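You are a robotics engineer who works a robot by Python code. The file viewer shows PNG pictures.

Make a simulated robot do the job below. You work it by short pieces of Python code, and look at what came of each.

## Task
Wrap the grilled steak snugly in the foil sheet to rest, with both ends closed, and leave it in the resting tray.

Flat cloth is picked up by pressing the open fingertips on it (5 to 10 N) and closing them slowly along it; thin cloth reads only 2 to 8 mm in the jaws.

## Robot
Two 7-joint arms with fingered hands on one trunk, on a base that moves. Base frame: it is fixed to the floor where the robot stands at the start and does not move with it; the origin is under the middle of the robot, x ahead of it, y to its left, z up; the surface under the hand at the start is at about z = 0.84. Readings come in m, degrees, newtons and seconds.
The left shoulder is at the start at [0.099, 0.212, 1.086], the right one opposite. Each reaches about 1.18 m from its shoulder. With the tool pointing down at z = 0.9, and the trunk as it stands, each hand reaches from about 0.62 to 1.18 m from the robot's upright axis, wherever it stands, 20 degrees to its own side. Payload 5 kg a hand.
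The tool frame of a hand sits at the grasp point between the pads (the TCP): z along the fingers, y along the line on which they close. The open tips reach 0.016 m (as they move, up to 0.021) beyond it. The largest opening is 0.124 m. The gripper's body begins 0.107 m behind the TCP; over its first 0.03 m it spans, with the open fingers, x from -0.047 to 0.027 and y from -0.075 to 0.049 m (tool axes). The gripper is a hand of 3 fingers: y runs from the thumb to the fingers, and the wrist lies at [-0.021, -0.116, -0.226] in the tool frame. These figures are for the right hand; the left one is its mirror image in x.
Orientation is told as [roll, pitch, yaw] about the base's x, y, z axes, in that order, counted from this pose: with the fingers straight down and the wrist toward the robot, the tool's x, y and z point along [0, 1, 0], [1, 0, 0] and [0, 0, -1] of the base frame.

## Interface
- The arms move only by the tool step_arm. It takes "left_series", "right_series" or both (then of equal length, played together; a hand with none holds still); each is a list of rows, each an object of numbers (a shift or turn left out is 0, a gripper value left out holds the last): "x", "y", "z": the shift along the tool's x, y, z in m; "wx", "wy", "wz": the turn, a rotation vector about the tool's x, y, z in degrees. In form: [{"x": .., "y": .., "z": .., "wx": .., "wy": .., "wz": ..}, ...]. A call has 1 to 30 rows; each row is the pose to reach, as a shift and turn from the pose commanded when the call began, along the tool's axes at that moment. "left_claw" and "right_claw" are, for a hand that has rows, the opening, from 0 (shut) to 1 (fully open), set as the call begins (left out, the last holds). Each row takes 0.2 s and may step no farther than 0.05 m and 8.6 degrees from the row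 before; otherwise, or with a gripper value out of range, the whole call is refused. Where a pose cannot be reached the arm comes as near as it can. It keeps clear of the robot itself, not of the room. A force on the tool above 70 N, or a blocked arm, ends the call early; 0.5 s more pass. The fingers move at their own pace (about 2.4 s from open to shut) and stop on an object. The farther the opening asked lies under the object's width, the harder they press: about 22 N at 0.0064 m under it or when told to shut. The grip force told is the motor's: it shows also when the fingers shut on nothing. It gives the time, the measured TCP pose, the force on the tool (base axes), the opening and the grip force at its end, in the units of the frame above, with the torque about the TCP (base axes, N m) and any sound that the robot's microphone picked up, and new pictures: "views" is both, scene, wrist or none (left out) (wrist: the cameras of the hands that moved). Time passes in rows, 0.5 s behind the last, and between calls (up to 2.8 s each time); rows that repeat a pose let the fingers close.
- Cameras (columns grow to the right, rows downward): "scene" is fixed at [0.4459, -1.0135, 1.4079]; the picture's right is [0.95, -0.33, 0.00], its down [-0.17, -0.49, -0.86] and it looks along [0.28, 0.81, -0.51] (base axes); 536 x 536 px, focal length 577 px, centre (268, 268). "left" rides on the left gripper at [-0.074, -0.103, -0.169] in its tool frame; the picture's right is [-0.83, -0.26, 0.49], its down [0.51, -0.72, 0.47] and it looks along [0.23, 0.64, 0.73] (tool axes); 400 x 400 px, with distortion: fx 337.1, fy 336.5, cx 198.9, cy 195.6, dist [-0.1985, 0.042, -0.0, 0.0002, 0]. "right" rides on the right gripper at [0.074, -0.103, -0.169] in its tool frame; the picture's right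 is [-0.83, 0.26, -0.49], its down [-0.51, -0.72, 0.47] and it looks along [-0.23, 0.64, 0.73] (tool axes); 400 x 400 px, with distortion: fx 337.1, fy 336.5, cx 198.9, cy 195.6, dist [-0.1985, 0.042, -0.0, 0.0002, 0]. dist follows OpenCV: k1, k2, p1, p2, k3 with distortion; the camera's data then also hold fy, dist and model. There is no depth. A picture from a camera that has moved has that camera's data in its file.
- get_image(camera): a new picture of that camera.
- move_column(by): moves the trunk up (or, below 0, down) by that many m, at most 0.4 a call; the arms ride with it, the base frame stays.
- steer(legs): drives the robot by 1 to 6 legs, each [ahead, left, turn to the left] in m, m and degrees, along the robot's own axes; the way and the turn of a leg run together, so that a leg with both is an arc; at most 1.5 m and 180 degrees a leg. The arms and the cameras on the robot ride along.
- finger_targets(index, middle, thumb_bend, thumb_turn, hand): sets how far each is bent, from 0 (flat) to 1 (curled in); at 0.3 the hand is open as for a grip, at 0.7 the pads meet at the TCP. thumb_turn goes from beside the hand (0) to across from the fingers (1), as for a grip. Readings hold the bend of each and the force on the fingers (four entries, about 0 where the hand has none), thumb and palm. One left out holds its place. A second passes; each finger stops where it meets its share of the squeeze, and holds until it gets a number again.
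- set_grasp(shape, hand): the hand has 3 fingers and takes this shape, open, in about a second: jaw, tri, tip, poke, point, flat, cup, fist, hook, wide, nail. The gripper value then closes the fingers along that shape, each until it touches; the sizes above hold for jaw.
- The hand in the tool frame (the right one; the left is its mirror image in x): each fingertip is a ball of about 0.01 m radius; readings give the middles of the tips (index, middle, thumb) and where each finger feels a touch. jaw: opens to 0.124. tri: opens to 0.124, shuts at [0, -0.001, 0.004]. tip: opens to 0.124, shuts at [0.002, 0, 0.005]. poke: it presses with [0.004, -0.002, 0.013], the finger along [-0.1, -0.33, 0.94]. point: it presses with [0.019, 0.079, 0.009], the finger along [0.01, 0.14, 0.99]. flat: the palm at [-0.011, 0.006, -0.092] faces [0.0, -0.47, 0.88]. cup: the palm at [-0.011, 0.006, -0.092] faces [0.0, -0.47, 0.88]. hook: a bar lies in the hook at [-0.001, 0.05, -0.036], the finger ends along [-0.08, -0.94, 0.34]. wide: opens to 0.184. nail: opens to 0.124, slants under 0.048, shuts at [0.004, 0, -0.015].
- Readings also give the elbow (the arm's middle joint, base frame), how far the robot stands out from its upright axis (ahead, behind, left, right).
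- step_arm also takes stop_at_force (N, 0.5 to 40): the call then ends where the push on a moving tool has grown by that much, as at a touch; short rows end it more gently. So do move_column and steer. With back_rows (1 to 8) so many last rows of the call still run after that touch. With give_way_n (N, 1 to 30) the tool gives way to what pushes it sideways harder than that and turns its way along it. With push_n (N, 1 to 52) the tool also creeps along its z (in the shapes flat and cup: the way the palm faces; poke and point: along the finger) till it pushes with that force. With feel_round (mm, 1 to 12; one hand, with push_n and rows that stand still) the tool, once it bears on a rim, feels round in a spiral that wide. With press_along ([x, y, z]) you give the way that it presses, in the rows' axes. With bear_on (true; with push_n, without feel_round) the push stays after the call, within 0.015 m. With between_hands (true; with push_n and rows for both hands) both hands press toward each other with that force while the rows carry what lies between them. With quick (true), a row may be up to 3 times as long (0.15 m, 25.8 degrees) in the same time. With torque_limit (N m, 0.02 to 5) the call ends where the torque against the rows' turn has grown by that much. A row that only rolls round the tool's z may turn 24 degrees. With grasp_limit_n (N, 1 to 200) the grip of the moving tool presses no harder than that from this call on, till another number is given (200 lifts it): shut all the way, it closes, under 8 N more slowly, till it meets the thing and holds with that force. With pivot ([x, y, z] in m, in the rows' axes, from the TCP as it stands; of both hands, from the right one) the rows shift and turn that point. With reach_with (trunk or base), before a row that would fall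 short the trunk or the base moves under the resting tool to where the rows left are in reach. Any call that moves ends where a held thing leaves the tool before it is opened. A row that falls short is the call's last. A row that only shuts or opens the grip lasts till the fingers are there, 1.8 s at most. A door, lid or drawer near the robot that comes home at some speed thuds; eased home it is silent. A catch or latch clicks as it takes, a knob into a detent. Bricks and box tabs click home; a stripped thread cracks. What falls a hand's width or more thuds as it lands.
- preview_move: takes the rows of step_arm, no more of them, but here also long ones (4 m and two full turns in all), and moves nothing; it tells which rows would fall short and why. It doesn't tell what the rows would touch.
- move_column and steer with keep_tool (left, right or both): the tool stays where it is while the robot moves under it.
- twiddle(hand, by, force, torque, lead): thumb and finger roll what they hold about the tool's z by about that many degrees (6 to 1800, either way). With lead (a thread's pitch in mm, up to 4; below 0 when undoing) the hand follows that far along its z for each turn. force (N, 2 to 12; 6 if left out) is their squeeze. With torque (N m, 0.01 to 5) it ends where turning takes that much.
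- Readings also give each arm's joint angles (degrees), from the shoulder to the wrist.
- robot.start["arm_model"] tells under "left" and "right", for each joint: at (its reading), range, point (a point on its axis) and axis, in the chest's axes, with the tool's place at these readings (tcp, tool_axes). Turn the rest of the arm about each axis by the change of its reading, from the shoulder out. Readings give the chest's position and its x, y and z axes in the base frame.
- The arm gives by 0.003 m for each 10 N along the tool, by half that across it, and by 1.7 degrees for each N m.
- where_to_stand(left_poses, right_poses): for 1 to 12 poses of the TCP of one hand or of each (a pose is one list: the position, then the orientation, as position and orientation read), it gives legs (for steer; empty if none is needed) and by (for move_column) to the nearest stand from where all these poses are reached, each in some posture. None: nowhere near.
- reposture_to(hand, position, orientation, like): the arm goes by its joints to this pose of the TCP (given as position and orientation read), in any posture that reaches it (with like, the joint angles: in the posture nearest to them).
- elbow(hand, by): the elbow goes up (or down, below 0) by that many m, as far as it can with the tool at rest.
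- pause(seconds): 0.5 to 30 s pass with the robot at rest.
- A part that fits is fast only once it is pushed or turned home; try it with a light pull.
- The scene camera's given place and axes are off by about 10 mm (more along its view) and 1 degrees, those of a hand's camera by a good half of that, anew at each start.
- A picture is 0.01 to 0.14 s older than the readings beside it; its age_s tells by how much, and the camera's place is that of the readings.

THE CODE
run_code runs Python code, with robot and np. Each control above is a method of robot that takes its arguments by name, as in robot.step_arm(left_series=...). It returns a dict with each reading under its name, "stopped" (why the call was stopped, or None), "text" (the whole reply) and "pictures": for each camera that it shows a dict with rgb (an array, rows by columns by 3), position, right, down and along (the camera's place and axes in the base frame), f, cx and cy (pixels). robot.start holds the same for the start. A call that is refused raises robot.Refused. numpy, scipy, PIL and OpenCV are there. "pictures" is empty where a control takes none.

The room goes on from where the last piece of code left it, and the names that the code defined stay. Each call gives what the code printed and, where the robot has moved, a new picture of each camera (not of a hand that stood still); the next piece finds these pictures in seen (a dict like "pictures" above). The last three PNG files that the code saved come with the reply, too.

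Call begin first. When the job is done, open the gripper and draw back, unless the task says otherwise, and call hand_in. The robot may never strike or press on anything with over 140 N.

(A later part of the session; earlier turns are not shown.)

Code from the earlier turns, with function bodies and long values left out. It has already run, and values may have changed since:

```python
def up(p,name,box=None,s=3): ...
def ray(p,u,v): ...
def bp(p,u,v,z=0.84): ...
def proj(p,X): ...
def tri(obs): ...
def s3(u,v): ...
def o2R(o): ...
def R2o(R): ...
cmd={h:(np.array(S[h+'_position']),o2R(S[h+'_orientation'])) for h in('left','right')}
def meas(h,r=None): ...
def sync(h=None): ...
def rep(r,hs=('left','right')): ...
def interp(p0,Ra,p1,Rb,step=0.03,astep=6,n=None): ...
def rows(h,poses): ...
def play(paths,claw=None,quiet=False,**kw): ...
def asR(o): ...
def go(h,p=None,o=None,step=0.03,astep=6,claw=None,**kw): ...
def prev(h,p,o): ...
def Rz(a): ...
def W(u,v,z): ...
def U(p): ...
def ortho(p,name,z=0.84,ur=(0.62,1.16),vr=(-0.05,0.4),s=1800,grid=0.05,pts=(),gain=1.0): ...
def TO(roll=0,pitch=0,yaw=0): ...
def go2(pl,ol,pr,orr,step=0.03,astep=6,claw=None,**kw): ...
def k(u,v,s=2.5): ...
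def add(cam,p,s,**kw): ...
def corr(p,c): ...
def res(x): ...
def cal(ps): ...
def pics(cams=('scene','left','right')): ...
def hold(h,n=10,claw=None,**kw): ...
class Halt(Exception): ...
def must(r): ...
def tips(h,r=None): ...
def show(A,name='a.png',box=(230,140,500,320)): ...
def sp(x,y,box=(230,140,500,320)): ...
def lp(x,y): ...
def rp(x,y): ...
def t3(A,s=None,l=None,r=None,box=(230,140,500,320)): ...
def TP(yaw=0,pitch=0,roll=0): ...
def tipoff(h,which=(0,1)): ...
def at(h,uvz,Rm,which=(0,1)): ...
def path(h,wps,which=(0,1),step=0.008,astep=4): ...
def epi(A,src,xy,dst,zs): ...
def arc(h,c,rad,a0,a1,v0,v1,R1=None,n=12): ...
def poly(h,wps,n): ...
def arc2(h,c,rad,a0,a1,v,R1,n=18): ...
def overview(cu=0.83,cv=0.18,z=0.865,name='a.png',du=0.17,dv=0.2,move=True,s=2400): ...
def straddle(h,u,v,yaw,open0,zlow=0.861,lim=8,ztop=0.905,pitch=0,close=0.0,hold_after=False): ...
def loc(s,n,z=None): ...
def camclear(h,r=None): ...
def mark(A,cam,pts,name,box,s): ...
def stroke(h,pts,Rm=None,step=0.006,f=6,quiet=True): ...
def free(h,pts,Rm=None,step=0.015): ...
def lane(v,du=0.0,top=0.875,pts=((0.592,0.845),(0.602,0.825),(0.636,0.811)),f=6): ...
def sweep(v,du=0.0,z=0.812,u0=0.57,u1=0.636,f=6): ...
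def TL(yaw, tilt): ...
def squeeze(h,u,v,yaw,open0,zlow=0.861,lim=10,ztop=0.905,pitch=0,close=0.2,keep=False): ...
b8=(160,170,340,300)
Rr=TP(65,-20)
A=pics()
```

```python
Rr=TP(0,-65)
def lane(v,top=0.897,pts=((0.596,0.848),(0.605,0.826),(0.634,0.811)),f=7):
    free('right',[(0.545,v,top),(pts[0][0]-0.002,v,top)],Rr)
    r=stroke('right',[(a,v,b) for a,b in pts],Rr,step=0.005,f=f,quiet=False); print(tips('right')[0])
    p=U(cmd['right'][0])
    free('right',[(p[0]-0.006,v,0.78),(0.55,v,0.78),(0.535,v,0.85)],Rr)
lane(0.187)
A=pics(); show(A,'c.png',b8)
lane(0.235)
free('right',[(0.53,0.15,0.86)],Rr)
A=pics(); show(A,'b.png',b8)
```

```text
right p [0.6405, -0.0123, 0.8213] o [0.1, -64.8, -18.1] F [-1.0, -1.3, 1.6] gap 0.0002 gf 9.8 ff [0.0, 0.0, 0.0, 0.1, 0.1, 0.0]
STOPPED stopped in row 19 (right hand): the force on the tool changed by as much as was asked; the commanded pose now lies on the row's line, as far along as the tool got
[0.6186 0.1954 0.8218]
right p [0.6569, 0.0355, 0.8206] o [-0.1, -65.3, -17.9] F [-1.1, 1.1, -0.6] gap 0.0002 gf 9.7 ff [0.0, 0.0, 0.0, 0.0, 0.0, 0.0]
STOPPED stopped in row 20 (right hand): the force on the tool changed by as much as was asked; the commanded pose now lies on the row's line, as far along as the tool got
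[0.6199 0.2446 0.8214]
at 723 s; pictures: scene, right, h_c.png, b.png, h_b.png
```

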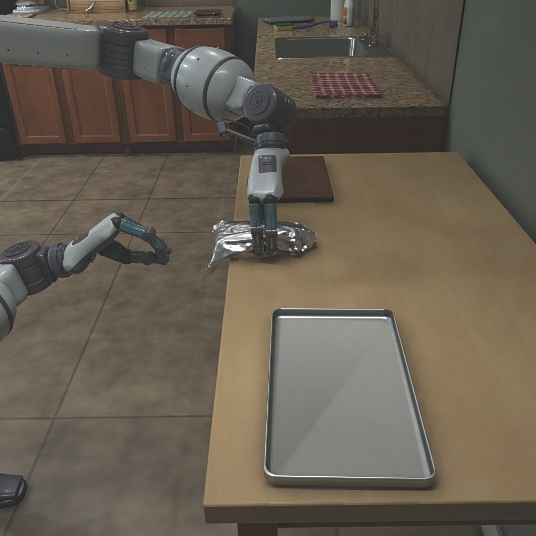

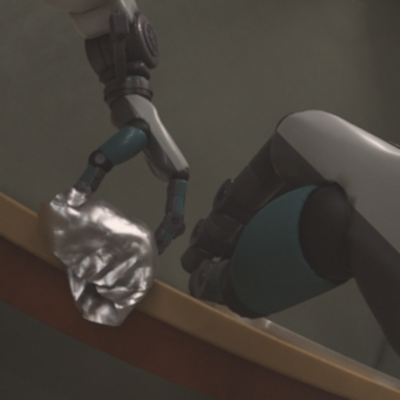

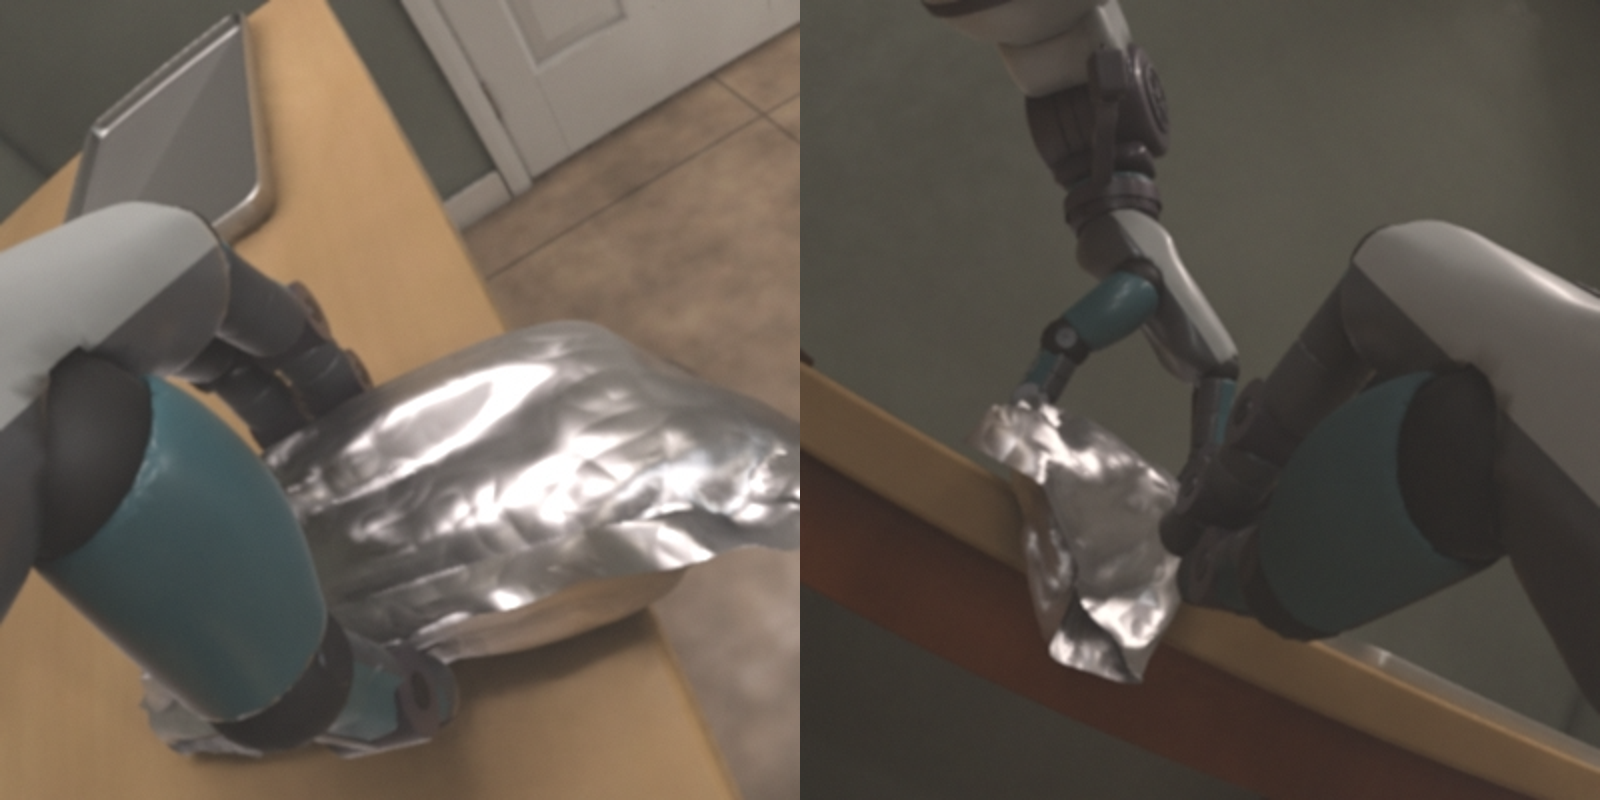

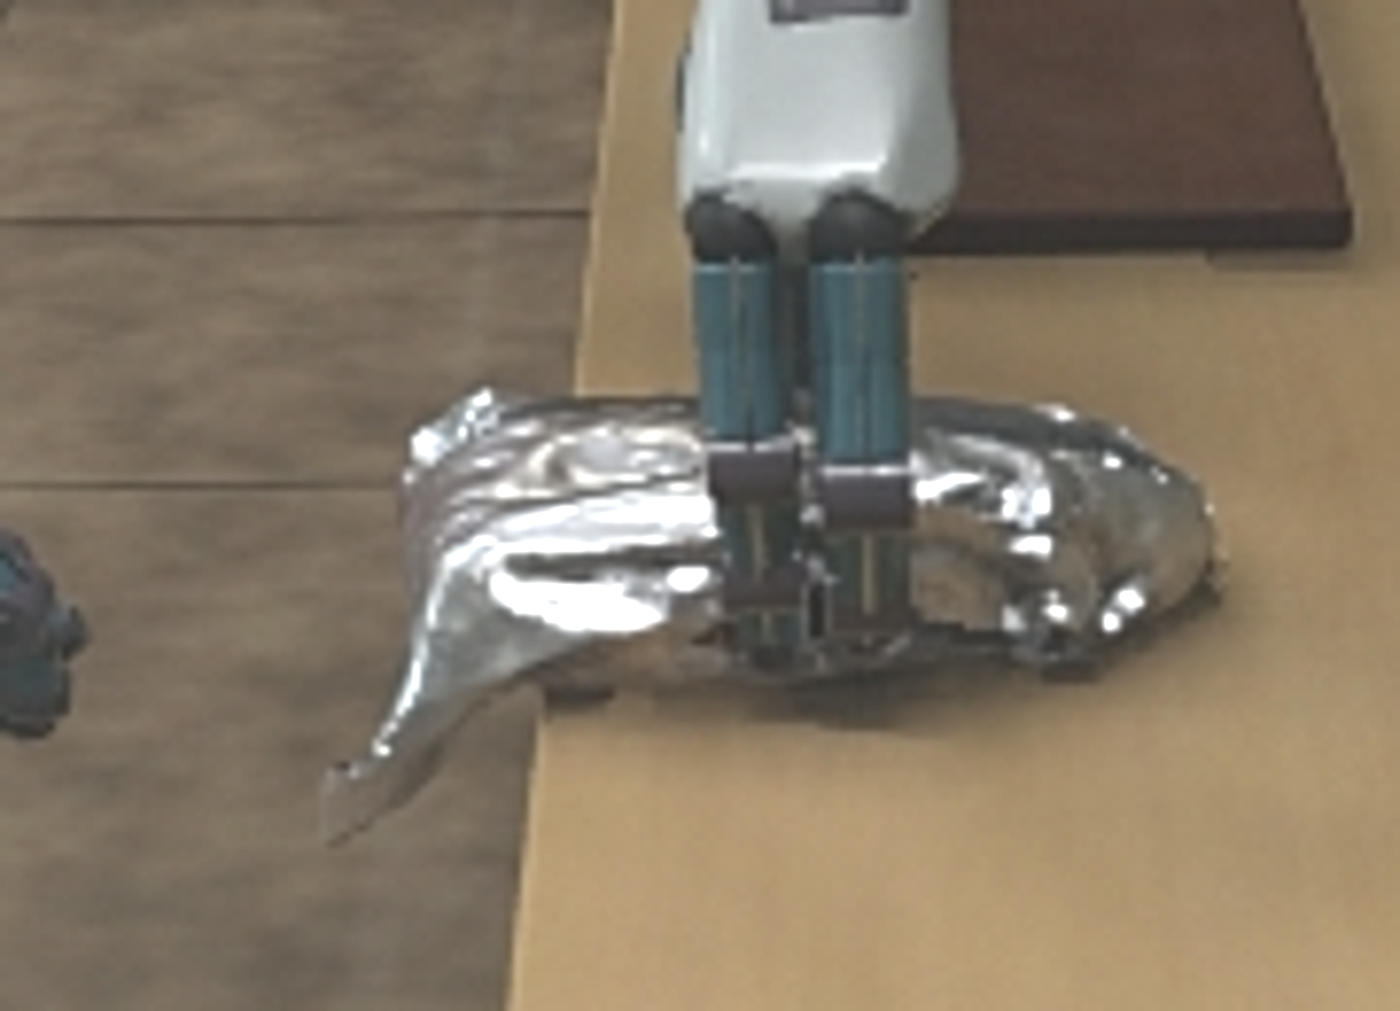

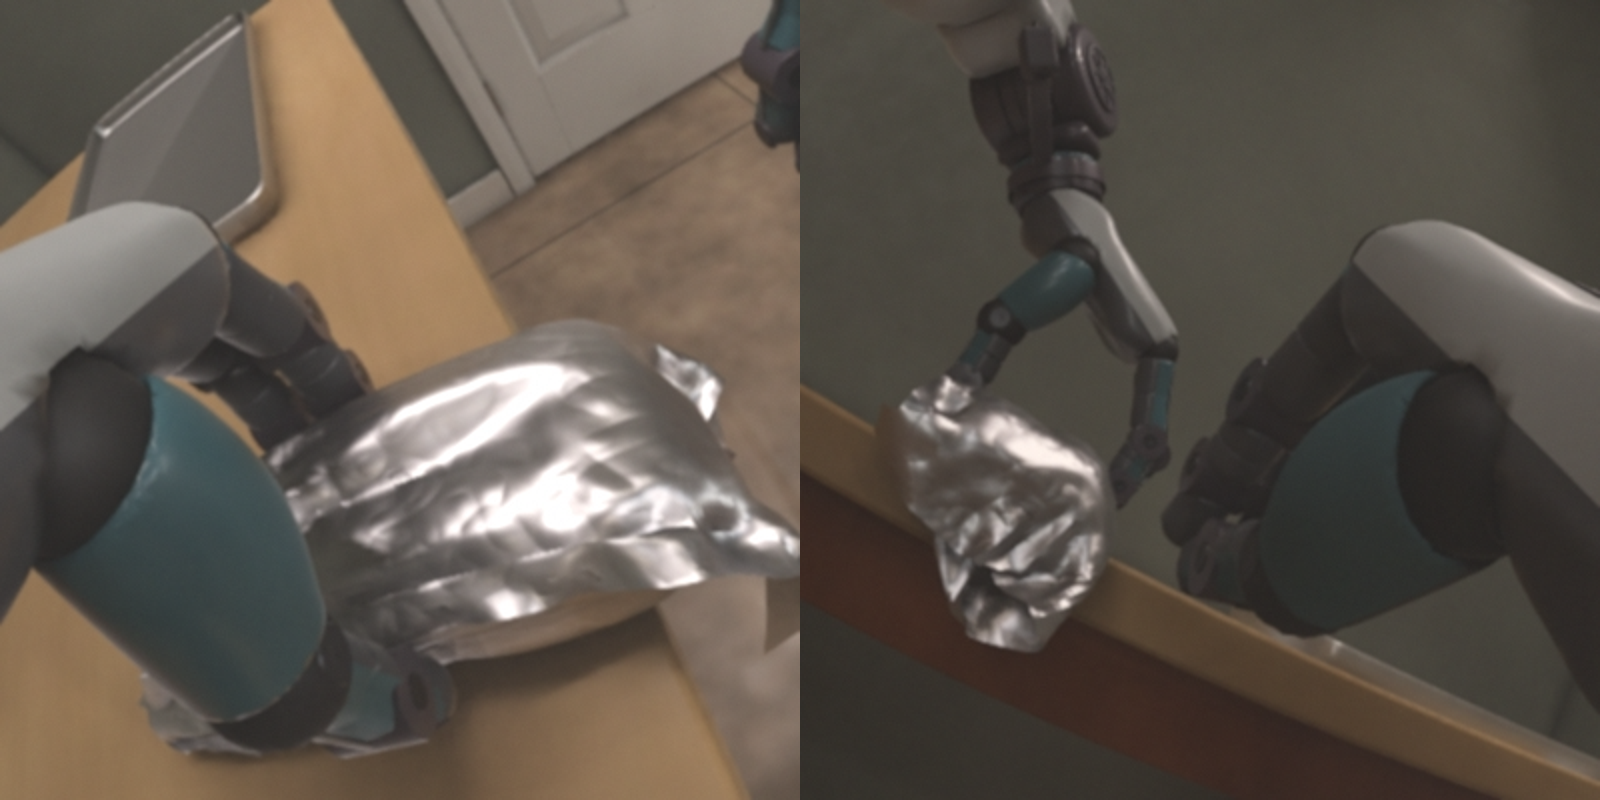

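```python
t3(A,s=(332,845),r=(1035,650),box=b8)
t3(A,s=(330,768),r=(1030,612),l=(720,385),box=b8)
t3(A,s=(412,440),r=(900,408),box=b8)
t3(A,l=(765,650),r=(878,450),box=b8)
Rr=TP(0,-80)
def sweep(v,z=0.80,u0=0.56,u1=0.636,f=6,zo=0.765):
    free('right',[(u0,v,z)],Rr)
    r=stroke('right',[(u1,v,z)],Rr,step=0.005,f=f,quiet=False); print(tips('right')[0])
    p=U(cmd['right'][0])
    free('right',[(p[0]-0.002,v,zo),(0.55,v,zo)],Rr)
sweep(0.198,z=0.80)
free('right',[(0.535,0.15,0.83)],TP(5,-70))
A=pics(); show(A,'b.png',b8)
```

```text
[0.6024 0.1697 0.7922] [array([-0.2,  0.6]), array([-0.2, -1.6])]
[0.6028 0.18   0.8067] [array([0.2, 1.7]), array([ 0.9, -1. ]), array([-0.6, -4.1])]
[0.6218 0.2674 0.8558] [array([0.3, 2.2]), array([ 0.4, -5.6])]
[0.6404 0.2693 0.8308] [array([-3.2, -4.3]), array([-3. , -1.2])]
right p [0.6657, -0.0081, 0.7988] o [0.9, -79.8, -18.3] F [-0.8, 0.0, 0.1] gap 0.0002 gf 10.0 ff [0.1, 0.1, 0.1, 0.0, 0.1, 0.0]
[0.641  0.2069 0.8008]
at 735 s; pictures: scene, right, b.png, h_b.png
```

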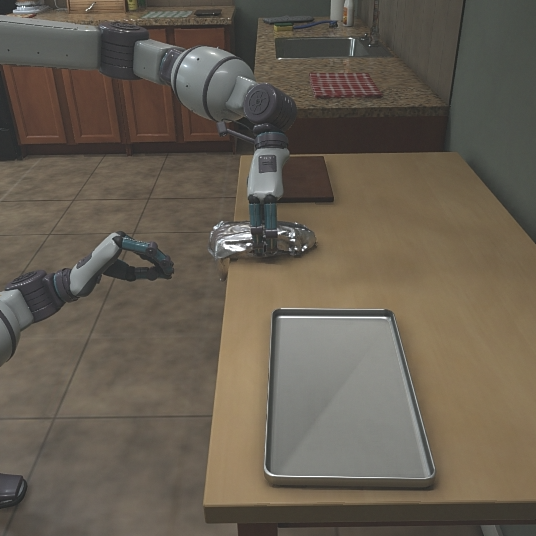

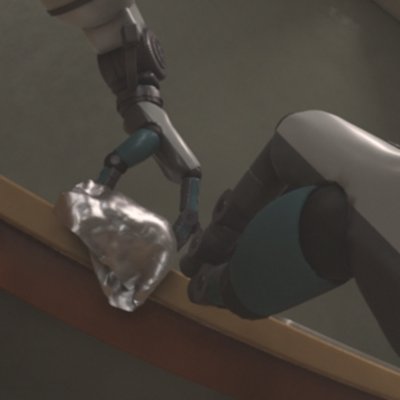

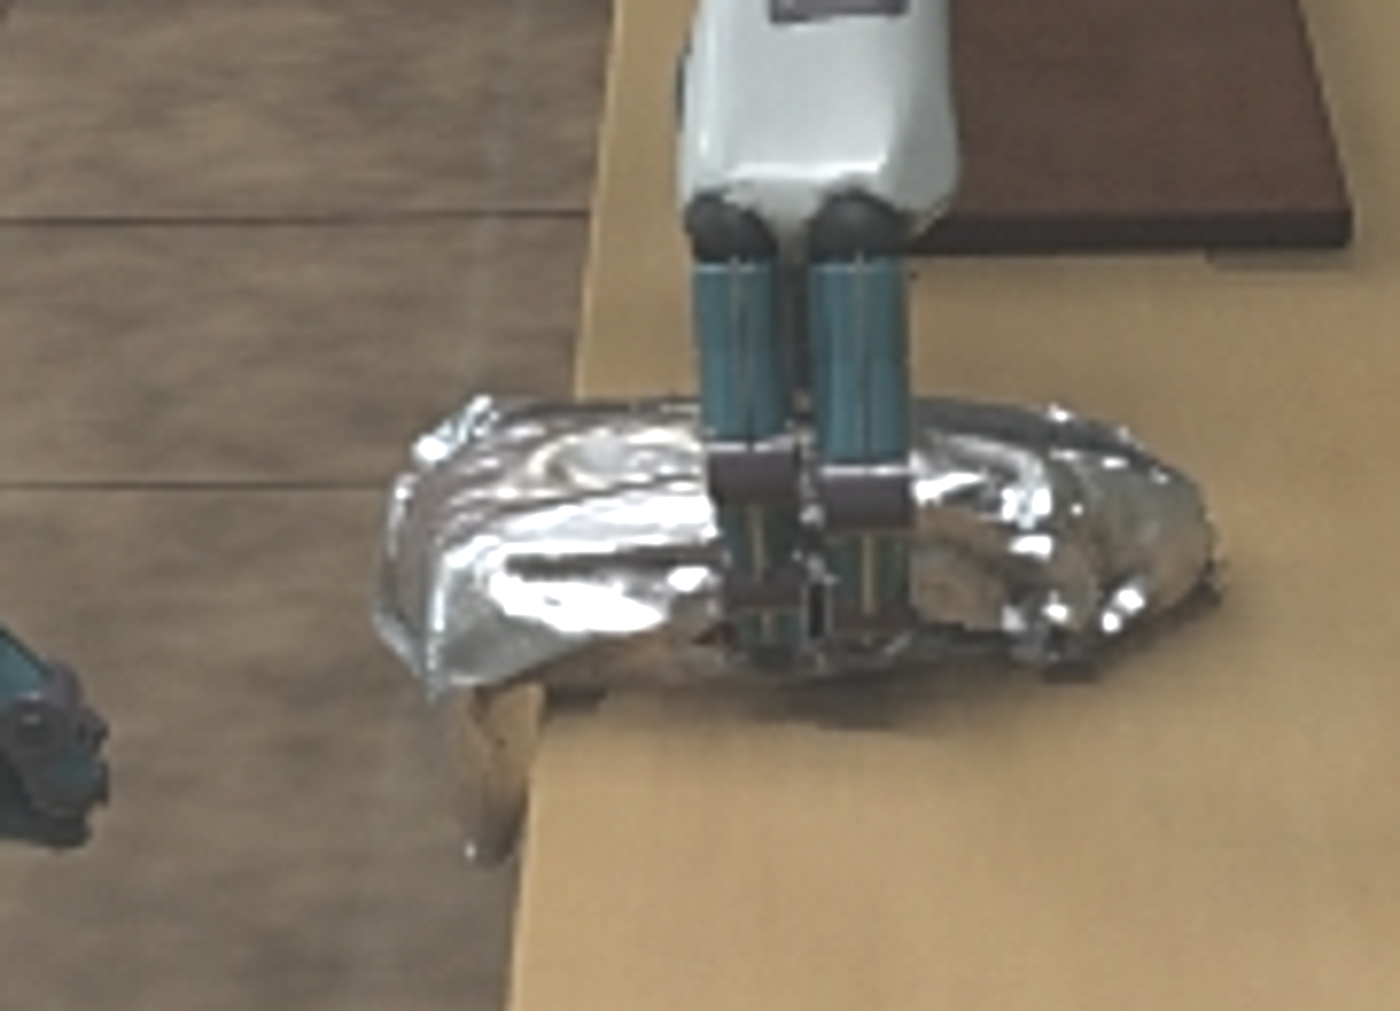

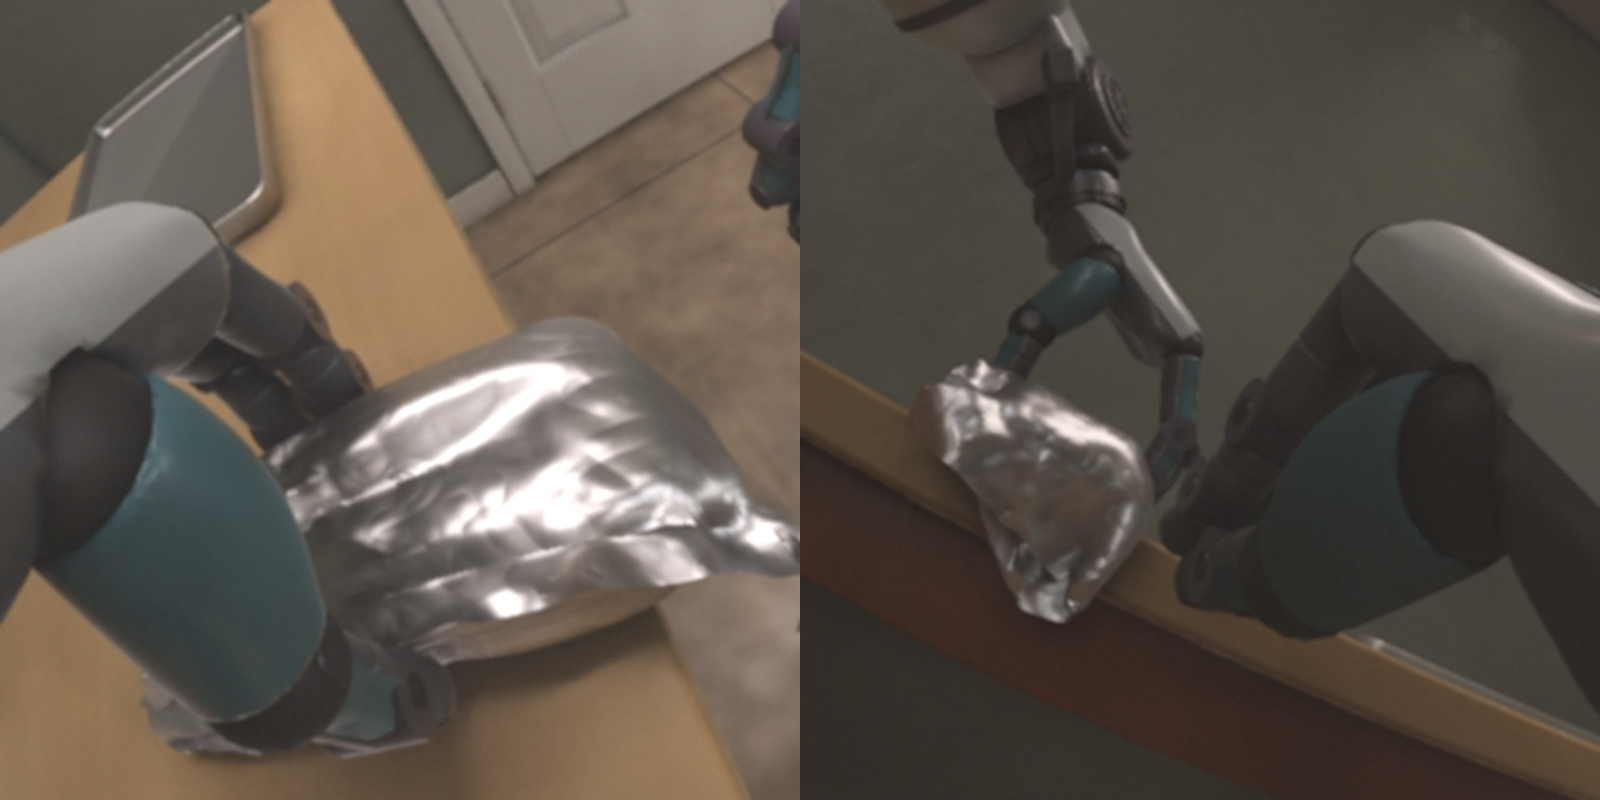

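```python
Rr=TP(0,-75)
free('right',[(0.55,0.243,0.85)],Rr)
r=stroke('right',[(0.595,0.243,0.845),(0.61,0.243,0.826),(0.634,0.243,0.816)],Rr,step=0.005,f=6,quiet=False); print(tips('right')[0])
p=U(cmd['right'][0]); free('right',[(p[0]-0.003,0.243,0.78),(0.56,0.243,0.78),(0.55,0.28,0.85)],Rr)
A=pics(); show(A,'c.png',b8)
r=stroke('right',[(0.60,0.282,0.85),(0.625,0.282,0.846),(0.636,0.275,0.844)],Rr,step=0.005,f=6,quiet=False); print(tips('right')[0])
p=U(cmd['right'][0]); free('right',[(p[0]-0.008,0.31,0.84),(0.55,0.30,0.84),(0.535,0.17,0.84)],Rr)
A=pics(); show(A,'b.png',b8)
```

```text
right p [0.6666, 0.0394, 0.8193] o [-0.4, -74.8, -17.4] F [-1.7, 1.2, -0.4] gap 0.0002 gf 10.2 ff [0.0, 0.0, 0.0, 0.0, 0.1, 0.0]
STOPPED stopped in row 20 (right hand): the force on the tool changed by as much as was asked; the commanded pose now lies on the row's line, as far along as the tool got
[0.6279 0.2523 0.8199]
right p [0.688, 0.0653, 0.8467] o [1.3, -74.8, -19.0] F [0.0, 0.8, 0.6] gap 0.0002 gf 9.9 ff [0.0, 0.0, 0.0, 0.0, 0.0, 0.0]
[0.6391 0.2838 0.8487]
at 757 s; pictures: scene, right, h_c.png, b.png, h_b.png
```

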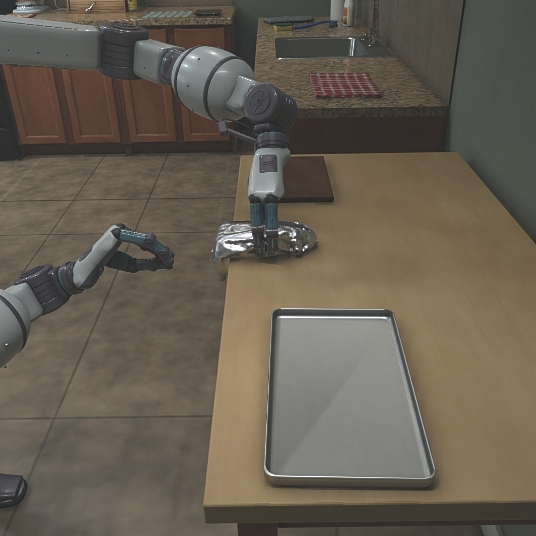

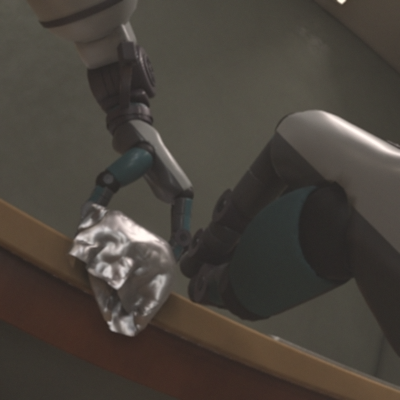

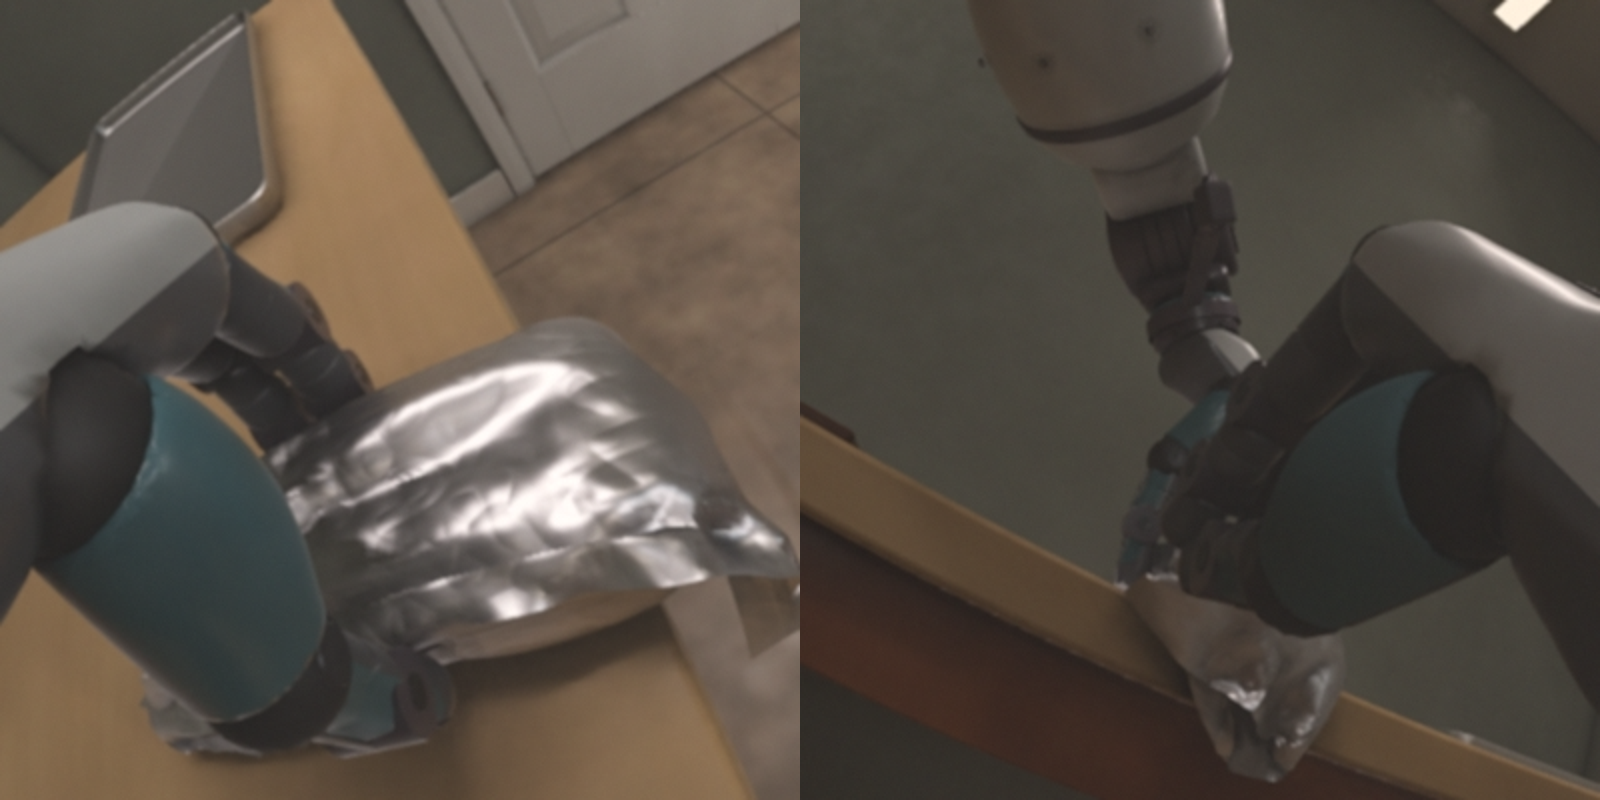

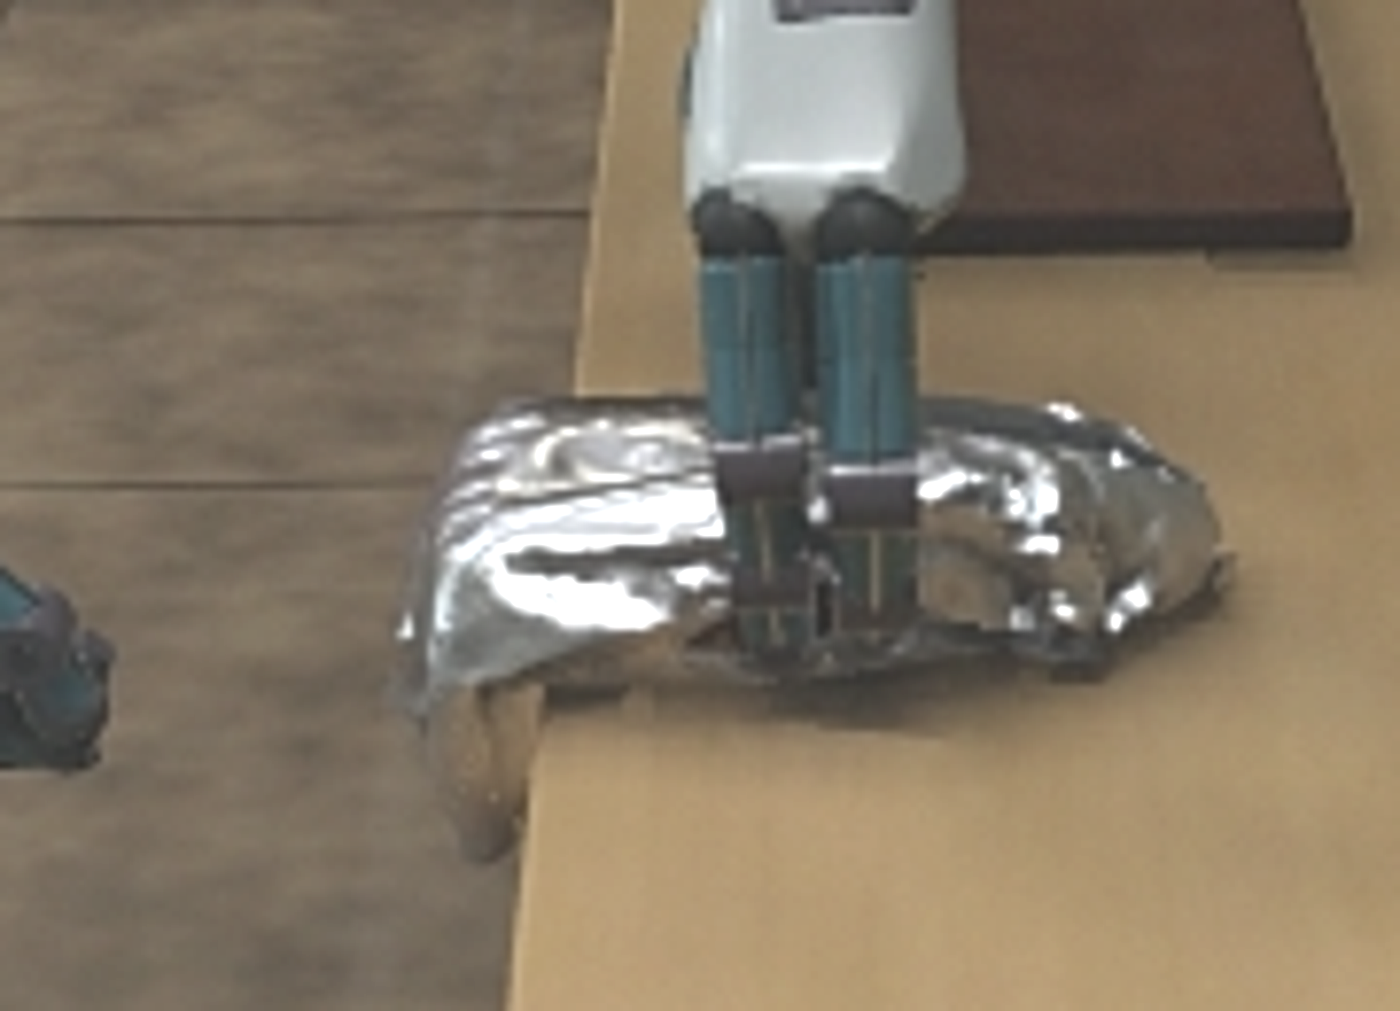

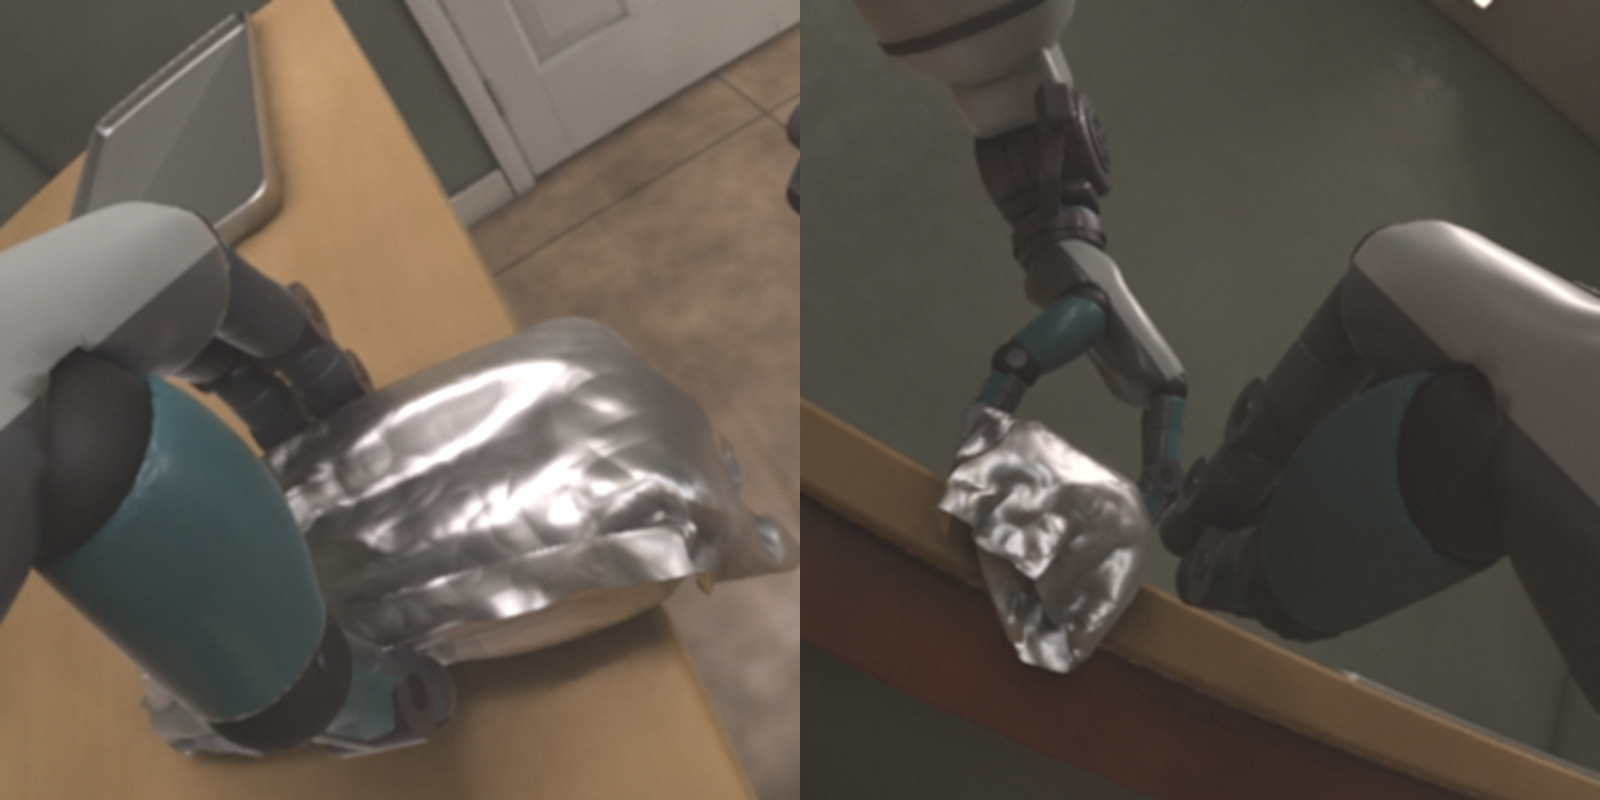

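```python
pL=U(cmd['left'][0]); print(pL)
must(go('left',W(pL[0],0.202,0.873),step=0.003,quiet=True))
must(go('left',W(0.702,0.202,0.873),step=0.004,quiet=True))
r=go('left',W(0.704,0.202,0.862),step=0.002)
Rr=TP(0,-78)
must(go('right',W(0.53,0.19,0.857),Rr,claw=0.62,quiet=True)); hold('right',5); print(tips('right'))
r=stroke('right',[(0.585,0.19,0.857),(0.625,0.19,0.860),(0.645,0.19,0.866)],Rr,step=0.005,f=6,quiet=False); print(tips('right'))
A=pics(); show(A,'b.png',b8)
```

```text
[0.7245 0.202  0.8625]
left p [0.7345, -0.0275, 0.8666] o [0.0, -0.3, -107.4] F [-0.3, 0.5, -2.0] gap 0.0655 gf 22.6 ff [0.8, 1.0, 0.0, 0.0, 1.2, 0.0]
right p [0.5615, 0.0152, 0.8585] o [1.5, -77.8, -19.6] F [-0.5, -0.1, -0.5] gap 0.0763 gf 0.1 ff [0.0, 0.0, 0.0, 0.1, 0.0, 0.0]
[[0.5435 0.197  0.904 ]
 [0.5443 0.1711 0.9041]
 [0.5229 0.188  0.8102]]
right p [0.6696, -0.021, 0.867] o [1.4, -77.8, -19.7] F [-0.1, -0.2, 0.4] gap 0.0764 gf 0.0 ff [0.1, 0.0, 0.0, 0.1, 0.0, 0.0]
[[0.6575 0.1959 0.9125]
 [0.6582 0.17   0.9126]
 [0.6369 0.1869 0.8187]]
at 770 s; pictures: scene, right, left, b.png, h_b.png
```

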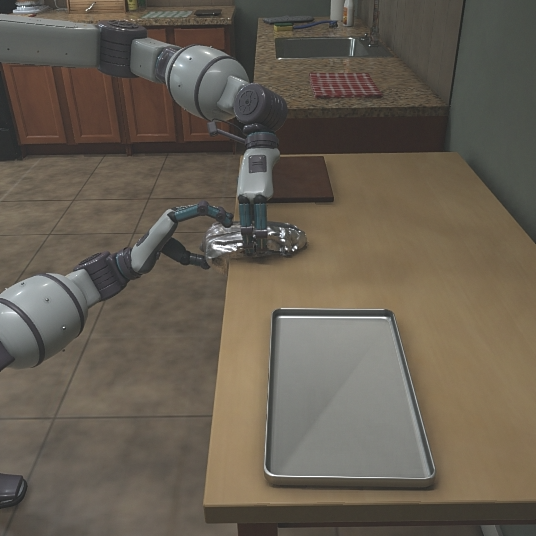

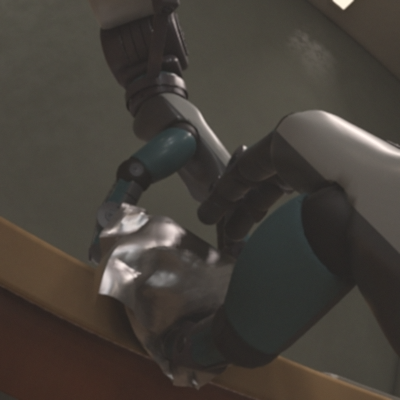

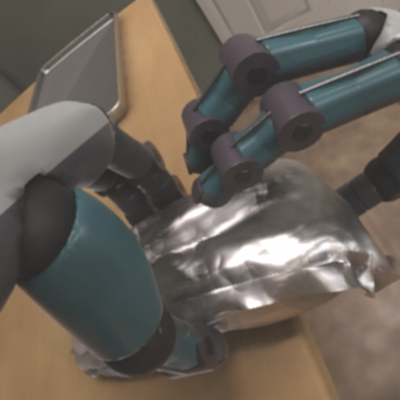

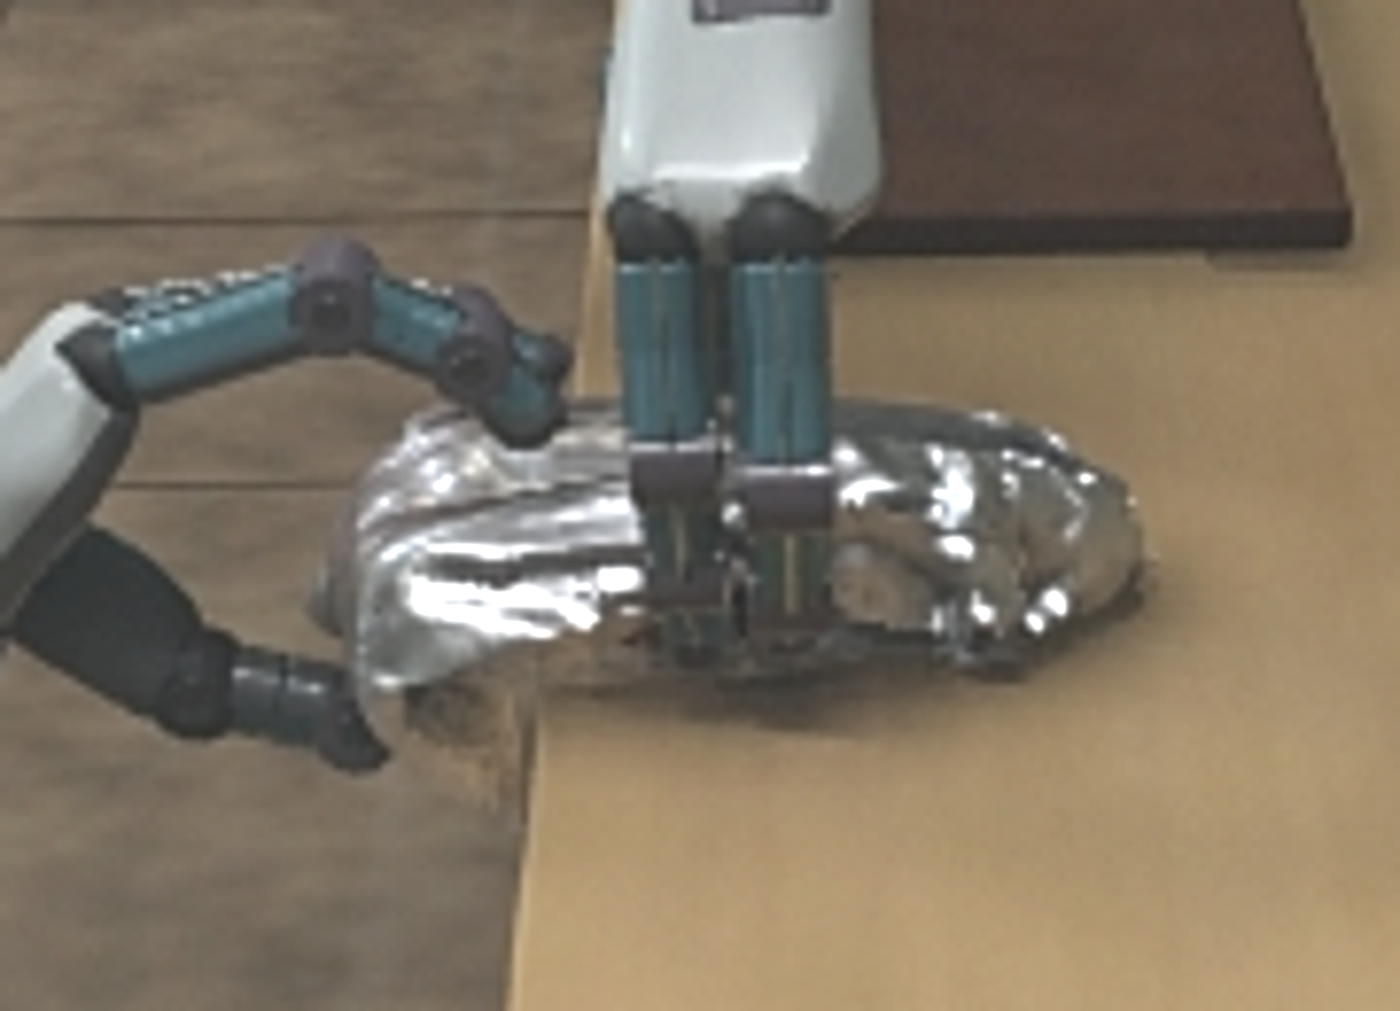

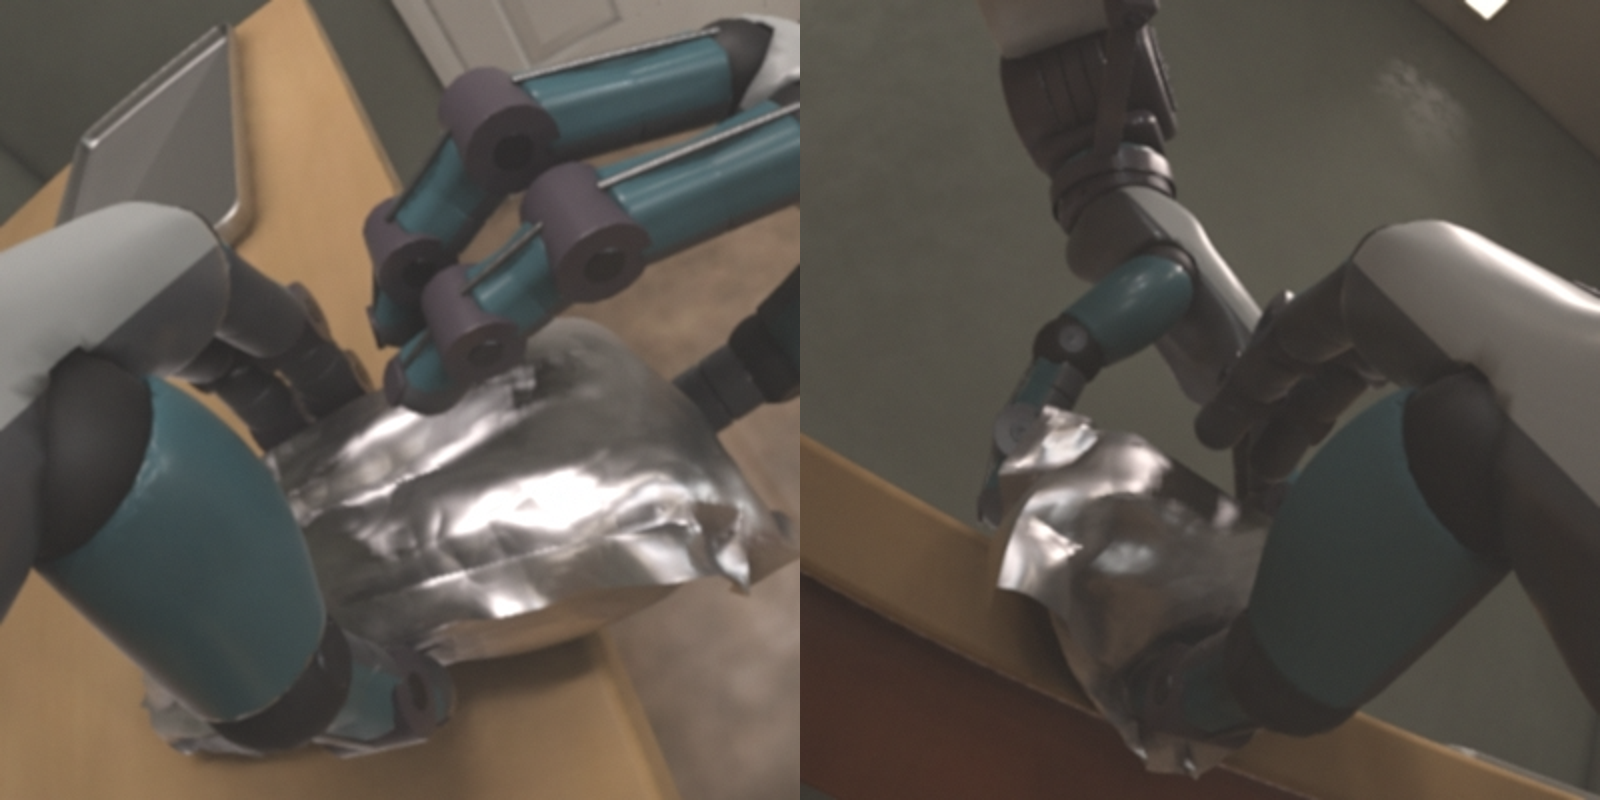

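```python
r=stroke('right',[(0.645,0.19,0.872)],Rr,step=0.003,f=5,quiet=False)
free('right',[(0.635,0.19,0.862),(0.60,0.19,0.853),(0.555,0.19,0.853),(0.555,0.228,0.868)],Rr,step=0.01)
A=pics(); show(A,'c.png',b8)
r=stroke('right',[(0.60,0.228,0.868),(0.645,0.226,0.871)],Rr,step=0.005,f=6,quiet=False); print(tips('right'))
A=pics(); show(A,'b.png',b8)
```

```text
right p [0.671, -0.02, 0.8721] o [1.4, -77.7, -19.6] F [-0.5, 1.1, -0.7] gap 0.0762 gf 0.0 ff [0.0, 0.0, 0.0, 0.0, 0.1, 0.0]
right p [0.681, 0.0136, 0.8718] o [1.4, -77.8, -19.5] F [-0.7, 0.0, -0.4] gap 0.0762 gf 0.2 ff [0.0, 0.0, 0.1, 0.0, 0.0, 0.0]
[[0.6576 0.2324 0.9173]
 [0.6584 0.2065 0.9174]
 [0.637  0.2233 0.8235]]
at 779 s; pictures: scene, right, h_c.png, b.png, h_b.png
```

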